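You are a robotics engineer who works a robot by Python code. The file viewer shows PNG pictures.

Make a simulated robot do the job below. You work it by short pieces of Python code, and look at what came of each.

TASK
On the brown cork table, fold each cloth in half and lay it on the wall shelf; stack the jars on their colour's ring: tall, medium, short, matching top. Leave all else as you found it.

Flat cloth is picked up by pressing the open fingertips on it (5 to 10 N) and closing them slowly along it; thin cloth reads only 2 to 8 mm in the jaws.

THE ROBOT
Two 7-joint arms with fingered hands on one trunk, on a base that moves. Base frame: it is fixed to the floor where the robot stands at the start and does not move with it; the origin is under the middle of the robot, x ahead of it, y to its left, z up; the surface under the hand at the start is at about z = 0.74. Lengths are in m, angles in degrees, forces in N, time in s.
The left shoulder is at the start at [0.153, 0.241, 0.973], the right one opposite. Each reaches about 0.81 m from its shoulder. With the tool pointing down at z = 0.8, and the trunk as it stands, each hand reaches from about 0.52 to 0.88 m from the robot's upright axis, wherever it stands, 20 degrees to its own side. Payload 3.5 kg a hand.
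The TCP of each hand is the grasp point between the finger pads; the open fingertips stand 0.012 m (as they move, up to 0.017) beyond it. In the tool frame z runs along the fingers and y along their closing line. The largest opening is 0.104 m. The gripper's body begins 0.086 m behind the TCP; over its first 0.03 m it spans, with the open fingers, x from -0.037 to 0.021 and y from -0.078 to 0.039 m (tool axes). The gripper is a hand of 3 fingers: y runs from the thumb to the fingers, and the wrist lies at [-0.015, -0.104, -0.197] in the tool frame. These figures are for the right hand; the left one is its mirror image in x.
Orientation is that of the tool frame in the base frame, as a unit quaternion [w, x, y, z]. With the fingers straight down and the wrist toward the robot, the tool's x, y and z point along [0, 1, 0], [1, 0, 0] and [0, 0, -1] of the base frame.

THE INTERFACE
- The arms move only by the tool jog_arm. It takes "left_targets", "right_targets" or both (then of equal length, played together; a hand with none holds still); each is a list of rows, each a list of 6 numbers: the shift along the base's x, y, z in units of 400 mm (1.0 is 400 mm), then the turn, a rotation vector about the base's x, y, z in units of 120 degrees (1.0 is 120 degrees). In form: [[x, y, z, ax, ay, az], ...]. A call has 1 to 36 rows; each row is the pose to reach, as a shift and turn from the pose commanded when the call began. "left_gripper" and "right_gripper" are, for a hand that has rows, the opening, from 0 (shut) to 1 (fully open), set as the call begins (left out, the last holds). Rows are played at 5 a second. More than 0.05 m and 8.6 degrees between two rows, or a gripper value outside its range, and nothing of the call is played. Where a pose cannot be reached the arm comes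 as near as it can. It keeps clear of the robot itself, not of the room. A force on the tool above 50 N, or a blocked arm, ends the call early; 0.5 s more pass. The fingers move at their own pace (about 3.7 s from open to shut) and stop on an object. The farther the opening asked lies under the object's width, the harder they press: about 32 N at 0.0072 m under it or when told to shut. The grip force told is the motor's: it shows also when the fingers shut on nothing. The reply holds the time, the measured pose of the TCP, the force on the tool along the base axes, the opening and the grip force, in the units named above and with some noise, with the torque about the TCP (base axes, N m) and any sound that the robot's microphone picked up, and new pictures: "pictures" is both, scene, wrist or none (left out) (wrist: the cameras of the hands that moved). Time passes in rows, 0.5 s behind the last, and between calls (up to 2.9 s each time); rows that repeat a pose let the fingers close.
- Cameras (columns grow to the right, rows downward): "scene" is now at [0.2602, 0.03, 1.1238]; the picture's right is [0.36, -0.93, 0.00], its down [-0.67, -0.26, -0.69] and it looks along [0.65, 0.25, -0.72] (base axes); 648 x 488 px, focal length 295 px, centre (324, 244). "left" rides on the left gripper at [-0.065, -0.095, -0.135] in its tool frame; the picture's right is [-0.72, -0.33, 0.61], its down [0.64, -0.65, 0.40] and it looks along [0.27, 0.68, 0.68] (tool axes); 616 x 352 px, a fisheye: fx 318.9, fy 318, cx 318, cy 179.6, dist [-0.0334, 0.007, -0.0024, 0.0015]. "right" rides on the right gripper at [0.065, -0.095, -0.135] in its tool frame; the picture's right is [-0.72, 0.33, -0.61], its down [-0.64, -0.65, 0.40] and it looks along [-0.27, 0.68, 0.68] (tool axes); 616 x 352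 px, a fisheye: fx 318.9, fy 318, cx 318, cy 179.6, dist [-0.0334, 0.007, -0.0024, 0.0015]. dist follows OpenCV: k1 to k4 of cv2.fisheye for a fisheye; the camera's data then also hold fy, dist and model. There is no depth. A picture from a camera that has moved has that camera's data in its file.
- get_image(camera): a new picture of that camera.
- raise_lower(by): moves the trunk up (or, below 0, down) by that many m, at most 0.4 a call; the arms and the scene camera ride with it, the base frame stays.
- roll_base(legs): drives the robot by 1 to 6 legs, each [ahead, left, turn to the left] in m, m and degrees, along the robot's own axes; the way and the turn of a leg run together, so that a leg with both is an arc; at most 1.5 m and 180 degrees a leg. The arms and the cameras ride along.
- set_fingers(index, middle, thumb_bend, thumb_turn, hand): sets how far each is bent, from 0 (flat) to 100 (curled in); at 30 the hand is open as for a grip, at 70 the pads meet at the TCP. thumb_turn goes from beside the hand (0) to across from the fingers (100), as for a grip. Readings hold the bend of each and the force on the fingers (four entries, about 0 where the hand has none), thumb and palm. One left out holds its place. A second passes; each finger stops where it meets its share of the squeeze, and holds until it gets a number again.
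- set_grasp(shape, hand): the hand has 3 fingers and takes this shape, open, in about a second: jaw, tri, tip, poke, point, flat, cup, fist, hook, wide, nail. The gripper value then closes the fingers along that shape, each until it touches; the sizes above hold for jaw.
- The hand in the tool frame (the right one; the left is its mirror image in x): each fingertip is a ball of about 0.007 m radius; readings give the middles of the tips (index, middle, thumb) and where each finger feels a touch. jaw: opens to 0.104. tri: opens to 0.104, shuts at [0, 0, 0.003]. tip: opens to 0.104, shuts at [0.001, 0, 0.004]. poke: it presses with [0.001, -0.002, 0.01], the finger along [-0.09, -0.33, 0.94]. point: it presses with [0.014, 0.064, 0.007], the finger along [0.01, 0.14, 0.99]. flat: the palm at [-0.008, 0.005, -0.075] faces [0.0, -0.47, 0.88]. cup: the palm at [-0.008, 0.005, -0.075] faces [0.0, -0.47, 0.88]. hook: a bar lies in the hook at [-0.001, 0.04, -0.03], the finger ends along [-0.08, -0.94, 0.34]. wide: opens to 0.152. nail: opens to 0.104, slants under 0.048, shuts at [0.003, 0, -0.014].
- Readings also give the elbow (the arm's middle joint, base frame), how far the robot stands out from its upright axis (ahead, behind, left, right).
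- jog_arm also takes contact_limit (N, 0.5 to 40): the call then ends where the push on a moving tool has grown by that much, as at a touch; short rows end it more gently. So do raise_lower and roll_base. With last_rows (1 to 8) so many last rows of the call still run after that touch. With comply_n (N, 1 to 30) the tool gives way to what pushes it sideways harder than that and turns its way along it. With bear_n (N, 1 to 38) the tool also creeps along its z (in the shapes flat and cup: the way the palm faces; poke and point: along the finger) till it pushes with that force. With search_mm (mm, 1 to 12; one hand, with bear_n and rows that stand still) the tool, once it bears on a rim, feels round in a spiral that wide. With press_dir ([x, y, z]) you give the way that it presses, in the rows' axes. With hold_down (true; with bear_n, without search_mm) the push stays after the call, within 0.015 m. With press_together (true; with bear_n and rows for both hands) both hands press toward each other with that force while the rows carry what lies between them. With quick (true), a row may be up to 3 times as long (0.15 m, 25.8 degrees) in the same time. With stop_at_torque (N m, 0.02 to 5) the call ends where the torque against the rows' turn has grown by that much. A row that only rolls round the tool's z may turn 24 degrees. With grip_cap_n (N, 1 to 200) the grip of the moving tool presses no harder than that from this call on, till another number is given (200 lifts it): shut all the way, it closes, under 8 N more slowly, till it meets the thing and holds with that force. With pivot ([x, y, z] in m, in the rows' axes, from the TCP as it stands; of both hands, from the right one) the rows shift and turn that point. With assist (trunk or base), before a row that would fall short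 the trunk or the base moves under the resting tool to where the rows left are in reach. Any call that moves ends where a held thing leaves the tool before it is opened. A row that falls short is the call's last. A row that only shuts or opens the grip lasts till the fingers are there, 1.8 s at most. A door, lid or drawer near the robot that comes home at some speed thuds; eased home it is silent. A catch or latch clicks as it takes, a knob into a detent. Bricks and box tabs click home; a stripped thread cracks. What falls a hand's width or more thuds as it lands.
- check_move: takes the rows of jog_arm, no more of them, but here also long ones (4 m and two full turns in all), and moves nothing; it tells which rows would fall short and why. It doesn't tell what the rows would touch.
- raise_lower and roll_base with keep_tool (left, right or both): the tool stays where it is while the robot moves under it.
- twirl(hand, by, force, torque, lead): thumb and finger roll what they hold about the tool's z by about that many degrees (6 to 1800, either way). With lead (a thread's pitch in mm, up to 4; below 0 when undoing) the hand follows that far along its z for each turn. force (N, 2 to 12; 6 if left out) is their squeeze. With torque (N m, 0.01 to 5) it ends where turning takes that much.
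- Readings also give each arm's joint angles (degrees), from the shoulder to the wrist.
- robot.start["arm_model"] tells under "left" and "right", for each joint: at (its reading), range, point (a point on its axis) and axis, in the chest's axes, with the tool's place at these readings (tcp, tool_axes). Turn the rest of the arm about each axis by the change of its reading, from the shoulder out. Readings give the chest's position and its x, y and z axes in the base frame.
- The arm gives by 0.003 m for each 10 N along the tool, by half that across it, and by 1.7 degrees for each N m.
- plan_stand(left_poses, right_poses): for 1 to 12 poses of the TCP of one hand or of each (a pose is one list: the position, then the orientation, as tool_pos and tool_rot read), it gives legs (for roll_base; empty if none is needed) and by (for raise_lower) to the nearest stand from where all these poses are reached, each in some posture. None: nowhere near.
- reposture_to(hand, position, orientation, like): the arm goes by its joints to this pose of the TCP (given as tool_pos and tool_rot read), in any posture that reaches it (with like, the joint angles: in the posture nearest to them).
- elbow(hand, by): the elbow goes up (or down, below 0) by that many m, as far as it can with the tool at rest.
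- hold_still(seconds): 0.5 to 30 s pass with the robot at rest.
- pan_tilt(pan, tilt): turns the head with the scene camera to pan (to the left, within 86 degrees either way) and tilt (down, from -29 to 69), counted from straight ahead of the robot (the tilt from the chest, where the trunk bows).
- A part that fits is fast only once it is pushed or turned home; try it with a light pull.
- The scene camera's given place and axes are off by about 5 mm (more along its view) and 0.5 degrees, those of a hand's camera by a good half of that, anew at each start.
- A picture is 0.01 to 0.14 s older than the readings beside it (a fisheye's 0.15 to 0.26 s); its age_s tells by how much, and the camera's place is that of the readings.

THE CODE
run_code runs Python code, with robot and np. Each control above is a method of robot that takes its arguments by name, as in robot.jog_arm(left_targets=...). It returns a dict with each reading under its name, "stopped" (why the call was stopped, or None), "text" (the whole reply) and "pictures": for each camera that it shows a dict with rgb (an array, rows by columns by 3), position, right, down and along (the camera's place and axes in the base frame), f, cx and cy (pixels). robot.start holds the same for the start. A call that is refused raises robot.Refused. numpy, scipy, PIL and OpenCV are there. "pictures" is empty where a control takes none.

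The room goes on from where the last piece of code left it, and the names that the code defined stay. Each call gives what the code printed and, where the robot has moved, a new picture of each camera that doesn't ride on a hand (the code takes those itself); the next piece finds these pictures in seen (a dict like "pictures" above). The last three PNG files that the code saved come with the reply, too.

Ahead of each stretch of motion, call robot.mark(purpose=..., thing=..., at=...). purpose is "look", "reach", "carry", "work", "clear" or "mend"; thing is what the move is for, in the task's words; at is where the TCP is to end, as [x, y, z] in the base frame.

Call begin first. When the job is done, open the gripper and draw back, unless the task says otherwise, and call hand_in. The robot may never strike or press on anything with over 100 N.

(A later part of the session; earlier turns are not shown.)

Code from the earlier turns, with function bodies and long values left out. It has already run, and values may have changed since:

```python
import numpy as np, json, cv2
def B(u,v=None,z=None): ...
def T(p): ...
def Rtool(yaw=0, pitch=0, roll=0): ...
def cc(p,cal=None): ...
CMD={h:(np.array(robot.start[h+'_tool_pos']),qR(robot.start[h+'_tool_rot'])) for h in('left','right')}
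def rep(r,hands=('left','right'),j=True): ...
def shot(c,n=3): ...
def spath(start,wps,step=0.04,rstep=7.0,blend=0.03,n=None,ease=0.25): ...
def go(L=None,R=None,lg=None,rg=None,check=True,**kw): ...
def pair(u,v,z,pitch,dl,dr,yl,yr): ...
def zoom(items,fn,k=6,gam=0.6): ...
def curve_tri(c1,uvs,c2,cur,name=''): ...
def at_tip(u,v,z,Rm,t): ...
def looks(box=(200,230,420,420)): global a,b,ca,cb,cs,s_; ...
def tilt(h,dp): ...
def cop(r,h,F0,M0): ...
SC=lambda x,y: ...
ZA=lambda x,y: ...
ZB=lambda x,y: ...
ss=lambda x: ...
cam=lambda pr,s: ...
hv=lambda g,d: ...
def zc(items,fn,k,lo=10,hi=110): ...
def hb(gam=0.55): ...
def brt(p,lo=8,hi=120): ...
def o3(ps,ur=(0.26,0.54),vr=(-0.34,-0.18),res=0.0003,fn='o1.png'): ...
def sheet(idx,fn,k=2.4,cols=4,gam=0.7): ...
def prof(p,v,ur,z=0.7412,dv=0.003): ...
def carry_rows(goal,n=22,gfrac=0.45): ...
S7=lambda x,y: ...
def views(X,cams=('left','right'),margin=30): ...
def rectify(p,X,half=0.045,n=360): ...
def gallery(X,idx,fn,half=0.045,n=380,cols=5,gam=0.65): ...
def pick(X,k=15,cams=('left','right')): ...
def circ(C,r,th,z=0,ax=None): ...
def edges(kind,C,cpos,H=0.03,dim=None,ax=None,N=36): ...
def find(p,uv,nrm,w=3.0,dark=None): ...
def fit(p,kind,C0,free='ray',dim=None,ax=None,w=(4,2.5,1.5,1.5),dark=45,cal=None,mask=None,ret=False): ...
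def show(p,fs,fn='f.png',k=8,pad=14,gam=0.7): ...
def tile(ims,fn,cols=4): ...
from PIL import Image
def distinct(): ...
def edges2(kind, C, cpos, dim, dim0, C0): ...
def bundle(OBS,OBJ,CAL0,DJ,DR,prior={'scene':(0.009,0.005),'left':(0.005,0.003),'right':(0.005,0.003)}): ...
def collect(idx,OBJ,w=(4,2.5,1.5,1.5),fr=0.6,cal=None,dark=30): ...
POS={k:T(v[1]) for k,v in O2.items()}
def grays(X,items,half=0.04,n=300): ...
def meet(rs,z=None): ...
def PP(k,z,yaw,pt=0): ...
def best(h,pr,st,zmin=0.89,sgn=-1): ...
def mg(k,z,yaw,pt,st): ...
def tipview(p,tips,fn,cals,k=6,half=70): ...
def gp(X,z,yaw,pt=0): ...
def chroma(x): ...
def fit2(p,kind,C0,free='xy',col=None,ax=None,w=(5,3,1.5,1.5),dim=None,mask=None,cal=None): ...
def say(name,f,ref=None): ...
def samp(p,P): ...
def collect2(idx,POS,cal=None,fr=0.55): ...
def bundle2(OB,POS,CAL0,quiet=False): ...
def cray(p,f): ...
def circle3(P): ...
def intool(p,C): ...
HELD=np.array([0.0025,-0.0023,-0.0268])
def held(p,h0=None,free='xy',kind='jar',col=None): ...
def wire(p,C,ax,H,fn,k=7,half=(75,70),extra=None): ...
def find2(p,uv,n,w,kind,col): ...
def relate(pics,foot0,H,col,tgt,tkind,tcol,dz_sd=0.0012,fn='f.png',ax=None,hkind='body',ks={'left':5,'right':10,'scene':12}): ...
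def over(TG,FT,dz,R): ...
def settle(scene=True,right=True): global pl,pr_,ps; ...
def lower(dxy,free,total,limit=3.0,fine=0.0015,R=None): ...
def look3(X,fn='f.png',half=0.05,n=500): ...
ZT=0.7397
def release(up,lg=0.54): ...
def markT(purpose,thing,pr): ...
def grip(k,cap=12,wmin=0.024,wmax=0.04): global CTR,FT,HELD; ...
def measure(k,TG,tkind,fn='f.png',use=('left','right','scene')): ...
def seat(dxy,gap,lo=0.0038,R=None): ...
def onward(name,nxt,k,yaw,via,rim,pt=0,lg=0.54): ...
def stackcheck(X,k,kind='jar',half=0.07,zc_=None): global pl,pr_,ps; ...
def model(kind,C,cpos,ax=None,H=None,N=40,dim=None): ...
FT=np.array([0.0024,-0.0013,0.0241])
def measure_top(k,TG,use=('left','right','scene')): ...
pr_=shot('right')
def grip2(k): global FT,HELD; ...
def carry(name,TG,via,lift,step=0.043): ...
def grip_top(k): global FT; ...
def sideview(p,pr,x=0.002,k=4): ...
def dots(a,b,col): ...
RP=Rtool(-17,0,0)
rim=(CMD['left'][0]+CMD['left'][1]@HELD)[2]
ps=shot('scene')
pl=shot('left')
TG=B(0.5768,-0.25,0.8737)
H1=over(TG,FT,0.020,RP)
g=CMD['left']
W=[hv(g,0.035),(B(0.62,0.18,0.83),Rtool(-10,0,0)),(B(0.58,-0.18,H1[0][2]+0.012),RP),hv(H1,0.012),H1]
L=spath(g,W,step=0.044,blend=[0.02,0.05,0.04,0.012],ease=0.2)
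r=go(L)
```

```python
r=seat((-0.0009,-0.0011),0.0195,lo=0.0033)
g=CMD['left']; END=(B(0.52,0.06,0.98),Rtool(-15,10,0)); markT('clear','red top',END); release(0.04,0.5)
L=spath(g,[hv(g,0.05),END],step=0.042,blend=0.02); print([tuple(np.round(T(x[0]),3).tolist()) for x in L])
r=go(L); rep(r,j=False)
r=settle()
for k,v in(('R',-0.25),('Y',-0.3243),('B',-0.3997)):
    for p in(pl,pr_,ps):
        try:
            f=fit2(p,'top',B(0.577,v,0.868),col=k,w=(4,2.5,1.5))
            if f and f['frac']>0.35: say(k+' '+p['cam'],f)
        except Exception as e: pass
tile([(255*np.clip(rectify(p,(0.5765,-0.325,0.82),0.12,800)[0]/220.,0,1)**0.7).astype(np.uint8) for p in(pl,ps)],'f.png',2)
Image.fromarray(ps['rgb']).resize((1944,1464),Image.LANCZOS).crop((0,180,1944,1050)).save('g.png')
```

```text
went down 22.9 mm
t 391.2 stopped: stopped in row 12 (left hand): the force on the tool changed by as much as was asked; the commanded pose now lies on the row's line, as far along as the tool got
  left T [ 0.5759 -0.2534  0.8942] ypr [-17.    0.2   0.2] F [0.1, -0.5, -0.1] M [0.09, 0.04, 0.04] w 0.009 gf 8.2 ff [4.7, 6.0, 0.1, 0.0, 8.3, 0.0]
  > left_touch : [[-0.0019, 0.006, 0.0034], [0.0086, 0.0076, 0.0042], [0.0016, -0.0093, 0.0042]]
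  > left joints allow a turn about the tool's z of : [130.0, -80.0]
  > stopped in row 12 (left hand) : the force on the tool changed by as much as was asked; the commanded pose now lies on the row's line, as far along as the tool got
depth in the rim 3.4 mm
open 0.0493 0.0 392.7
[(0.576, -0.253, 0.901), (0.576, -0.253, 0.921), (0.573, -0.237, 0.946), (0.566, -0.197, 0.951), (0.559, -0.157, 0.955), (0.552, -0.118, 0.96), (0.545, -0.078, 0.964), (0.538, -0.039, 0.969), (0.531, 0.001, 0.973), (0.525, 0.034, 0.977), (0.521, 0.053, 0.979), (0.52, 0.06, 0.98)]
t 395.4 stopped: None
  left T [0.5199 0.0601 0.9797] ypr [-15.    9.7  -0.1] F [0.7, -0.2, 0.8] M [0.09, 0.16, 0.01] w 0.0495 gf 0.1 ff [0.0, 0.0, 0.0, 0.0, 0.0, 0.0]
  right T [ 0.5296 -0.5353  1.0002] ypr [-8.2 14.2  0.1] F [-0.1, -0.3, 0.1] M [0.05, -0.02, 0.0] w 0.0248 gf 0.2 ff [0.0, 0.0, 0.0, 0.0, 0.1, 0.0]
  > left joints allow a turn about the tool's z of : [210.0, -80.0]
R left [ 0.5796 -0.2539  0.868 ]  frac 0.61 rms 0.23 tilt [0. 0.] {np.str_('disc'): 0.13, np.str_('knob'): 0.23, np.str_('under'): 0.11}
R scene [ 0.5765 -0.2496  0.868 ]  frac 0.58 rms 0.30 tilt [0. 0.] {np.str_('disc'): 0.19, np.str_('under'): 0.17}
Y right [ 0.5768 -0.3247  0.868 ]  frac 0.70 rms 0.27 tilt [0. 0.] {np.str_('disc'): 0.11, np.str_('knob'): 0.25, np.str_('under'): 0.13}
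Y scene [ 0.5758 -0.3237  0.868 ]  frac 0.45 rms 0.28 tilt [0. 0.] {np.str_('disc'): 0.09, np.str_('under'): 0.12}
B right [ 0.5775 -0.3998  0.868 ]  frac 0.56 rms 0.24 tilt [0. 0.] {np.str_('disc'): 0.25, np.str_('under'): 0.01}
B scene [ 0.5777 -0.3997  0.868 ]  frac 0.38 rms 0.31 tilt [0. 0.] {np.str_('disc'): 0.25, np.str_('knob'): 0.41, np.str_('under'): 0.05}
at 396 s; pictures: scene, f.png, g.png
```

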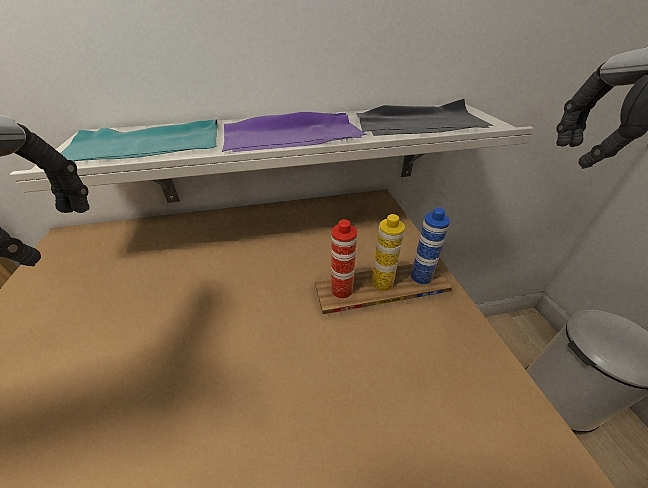

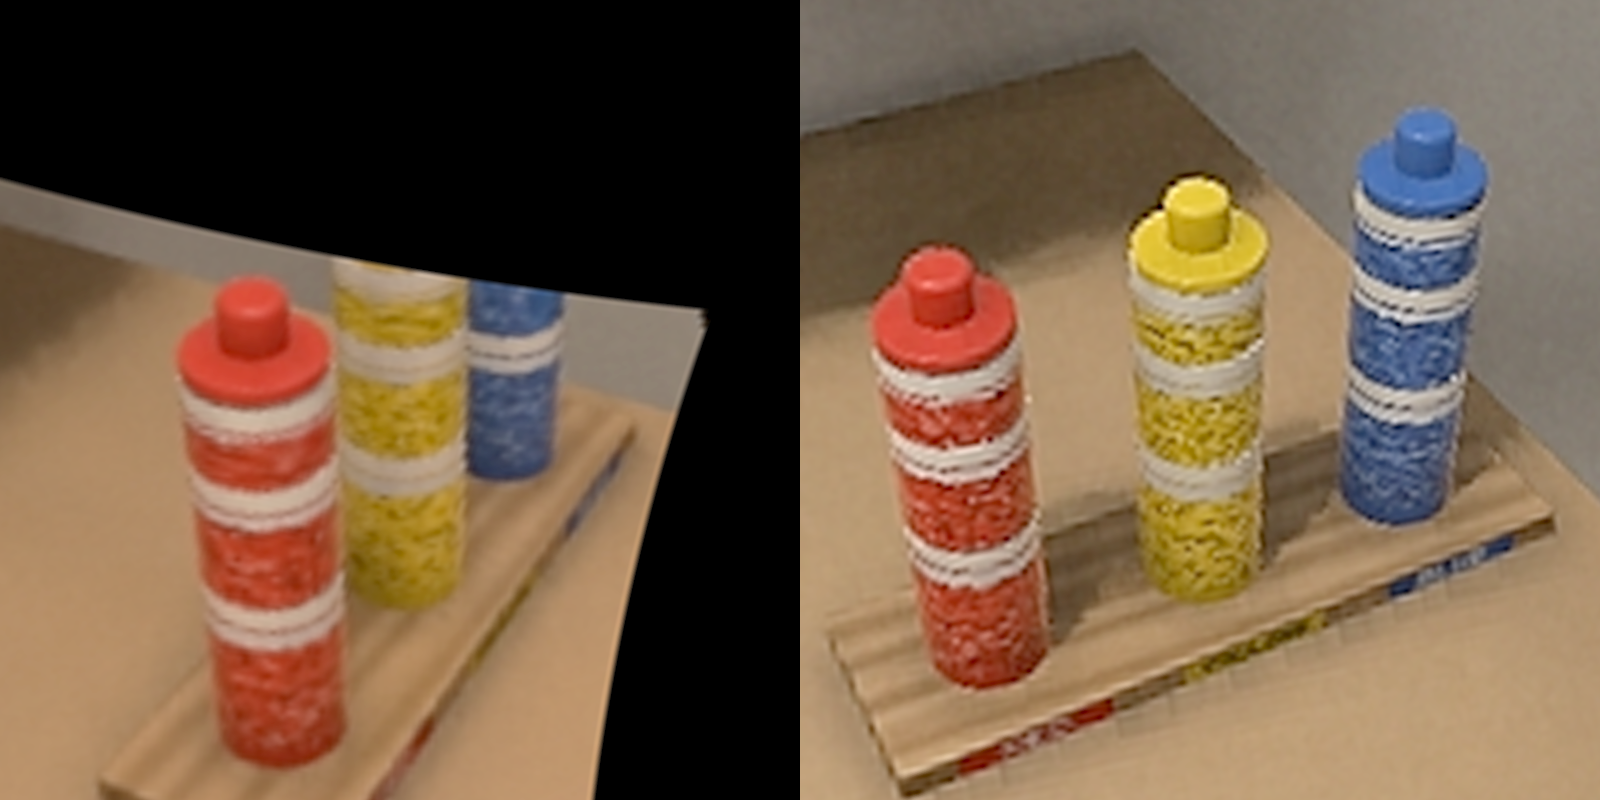

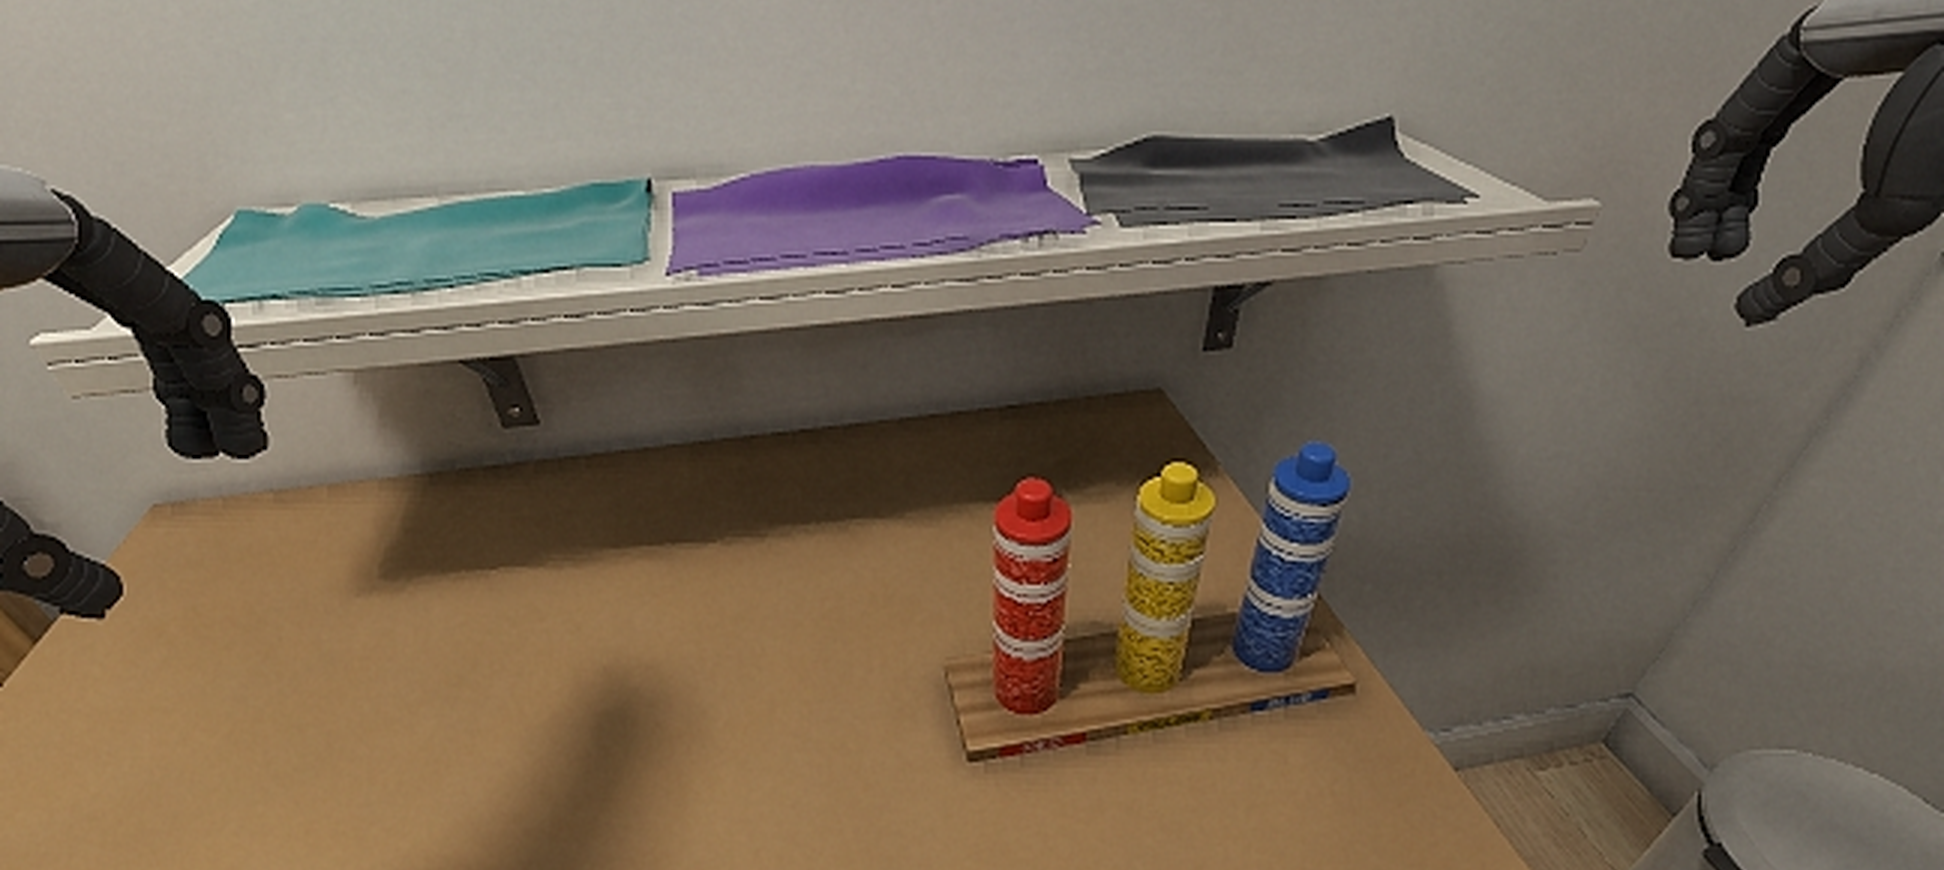

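```python
ps=shot('scene',6); pl=shot('left',6); pr_=shot('right',6); ims=[]
for p,k,v in((pl,'R',-0.25),(pr_,'Y',-0.3243),(pr_,'B',-0.3997),(ps,'R',-0.25),(ps,'Y',-0.3243),(ps,'B',-0.3997)):
    f=fit2(p,'top',B(0.577,v,0.868),col=k,w=(4,2.5,1.5)); X=T(f['C'])+[0,0,0.004]; half=0.032; n=520
    im,el,D=rectify(p,X,half,n); im=(255*np.clip(im/230.,0,1)**0.8).astype(np.uint8).copy()
    c=cc(p); z=B(*X)-c['position']; z/=np.linalg.norm(z); ex=np.cross(z,[0,0,1.]); ex/=np.linalg.norm(ex); ey=np.cross(z,ex)
    a0=np.arctan2(-z[1],-z[0])
    for zz,col in((0.0057,(0,255,0)),(0.0057-0.0075,(0,255,255)),(0.0057-0.025,(0,255,0))):
        for P in circ(f['C'],0.019,a0+np.radians(np.linspace(-90,90,13)),zz,None):
            d_=P-c['position']; q=d_/(d_@z)*D; cv2.circle(im,(int((q@ex/half+1)*n/2),int((q@ey/half+1)*n/2)),2,col,-1)
    cv2.putText(im,'%s %s el%.0f'%(k,p['cam'],el),(5,18),0,0.6,(255,255,255),1); ims.append(im)
tile(ims,'f.png',3)
```

```text
at 396 s; pictures: f.png
```

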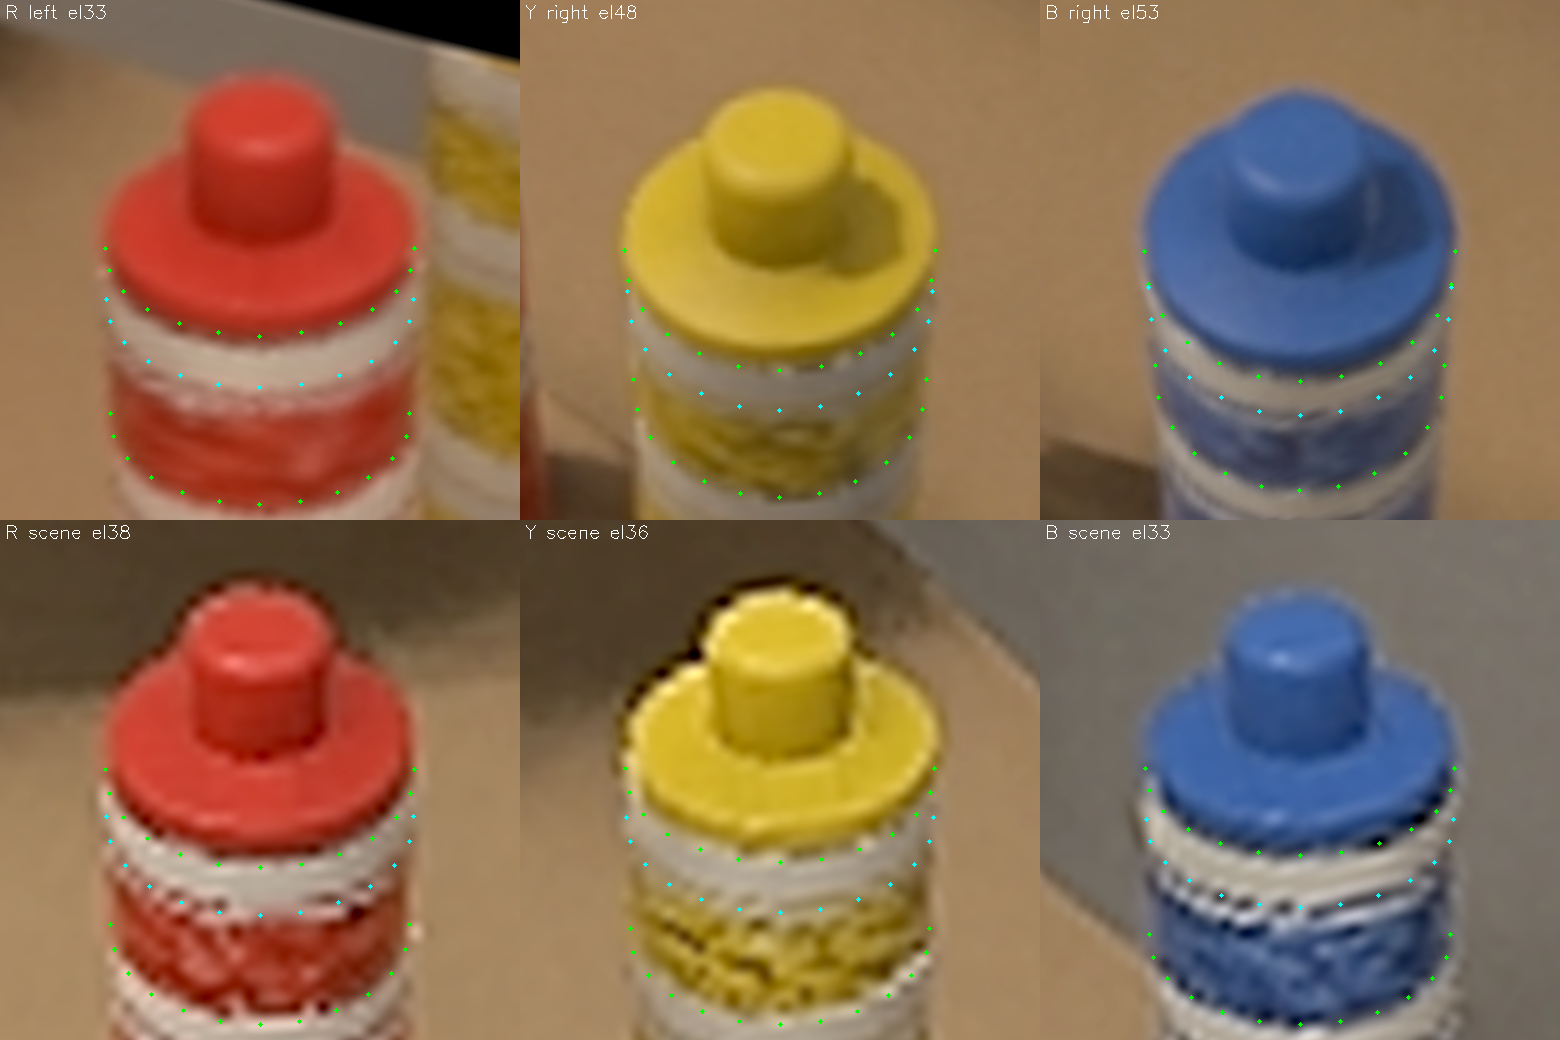

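Request:
hand_in()

```text
Handed in.
```

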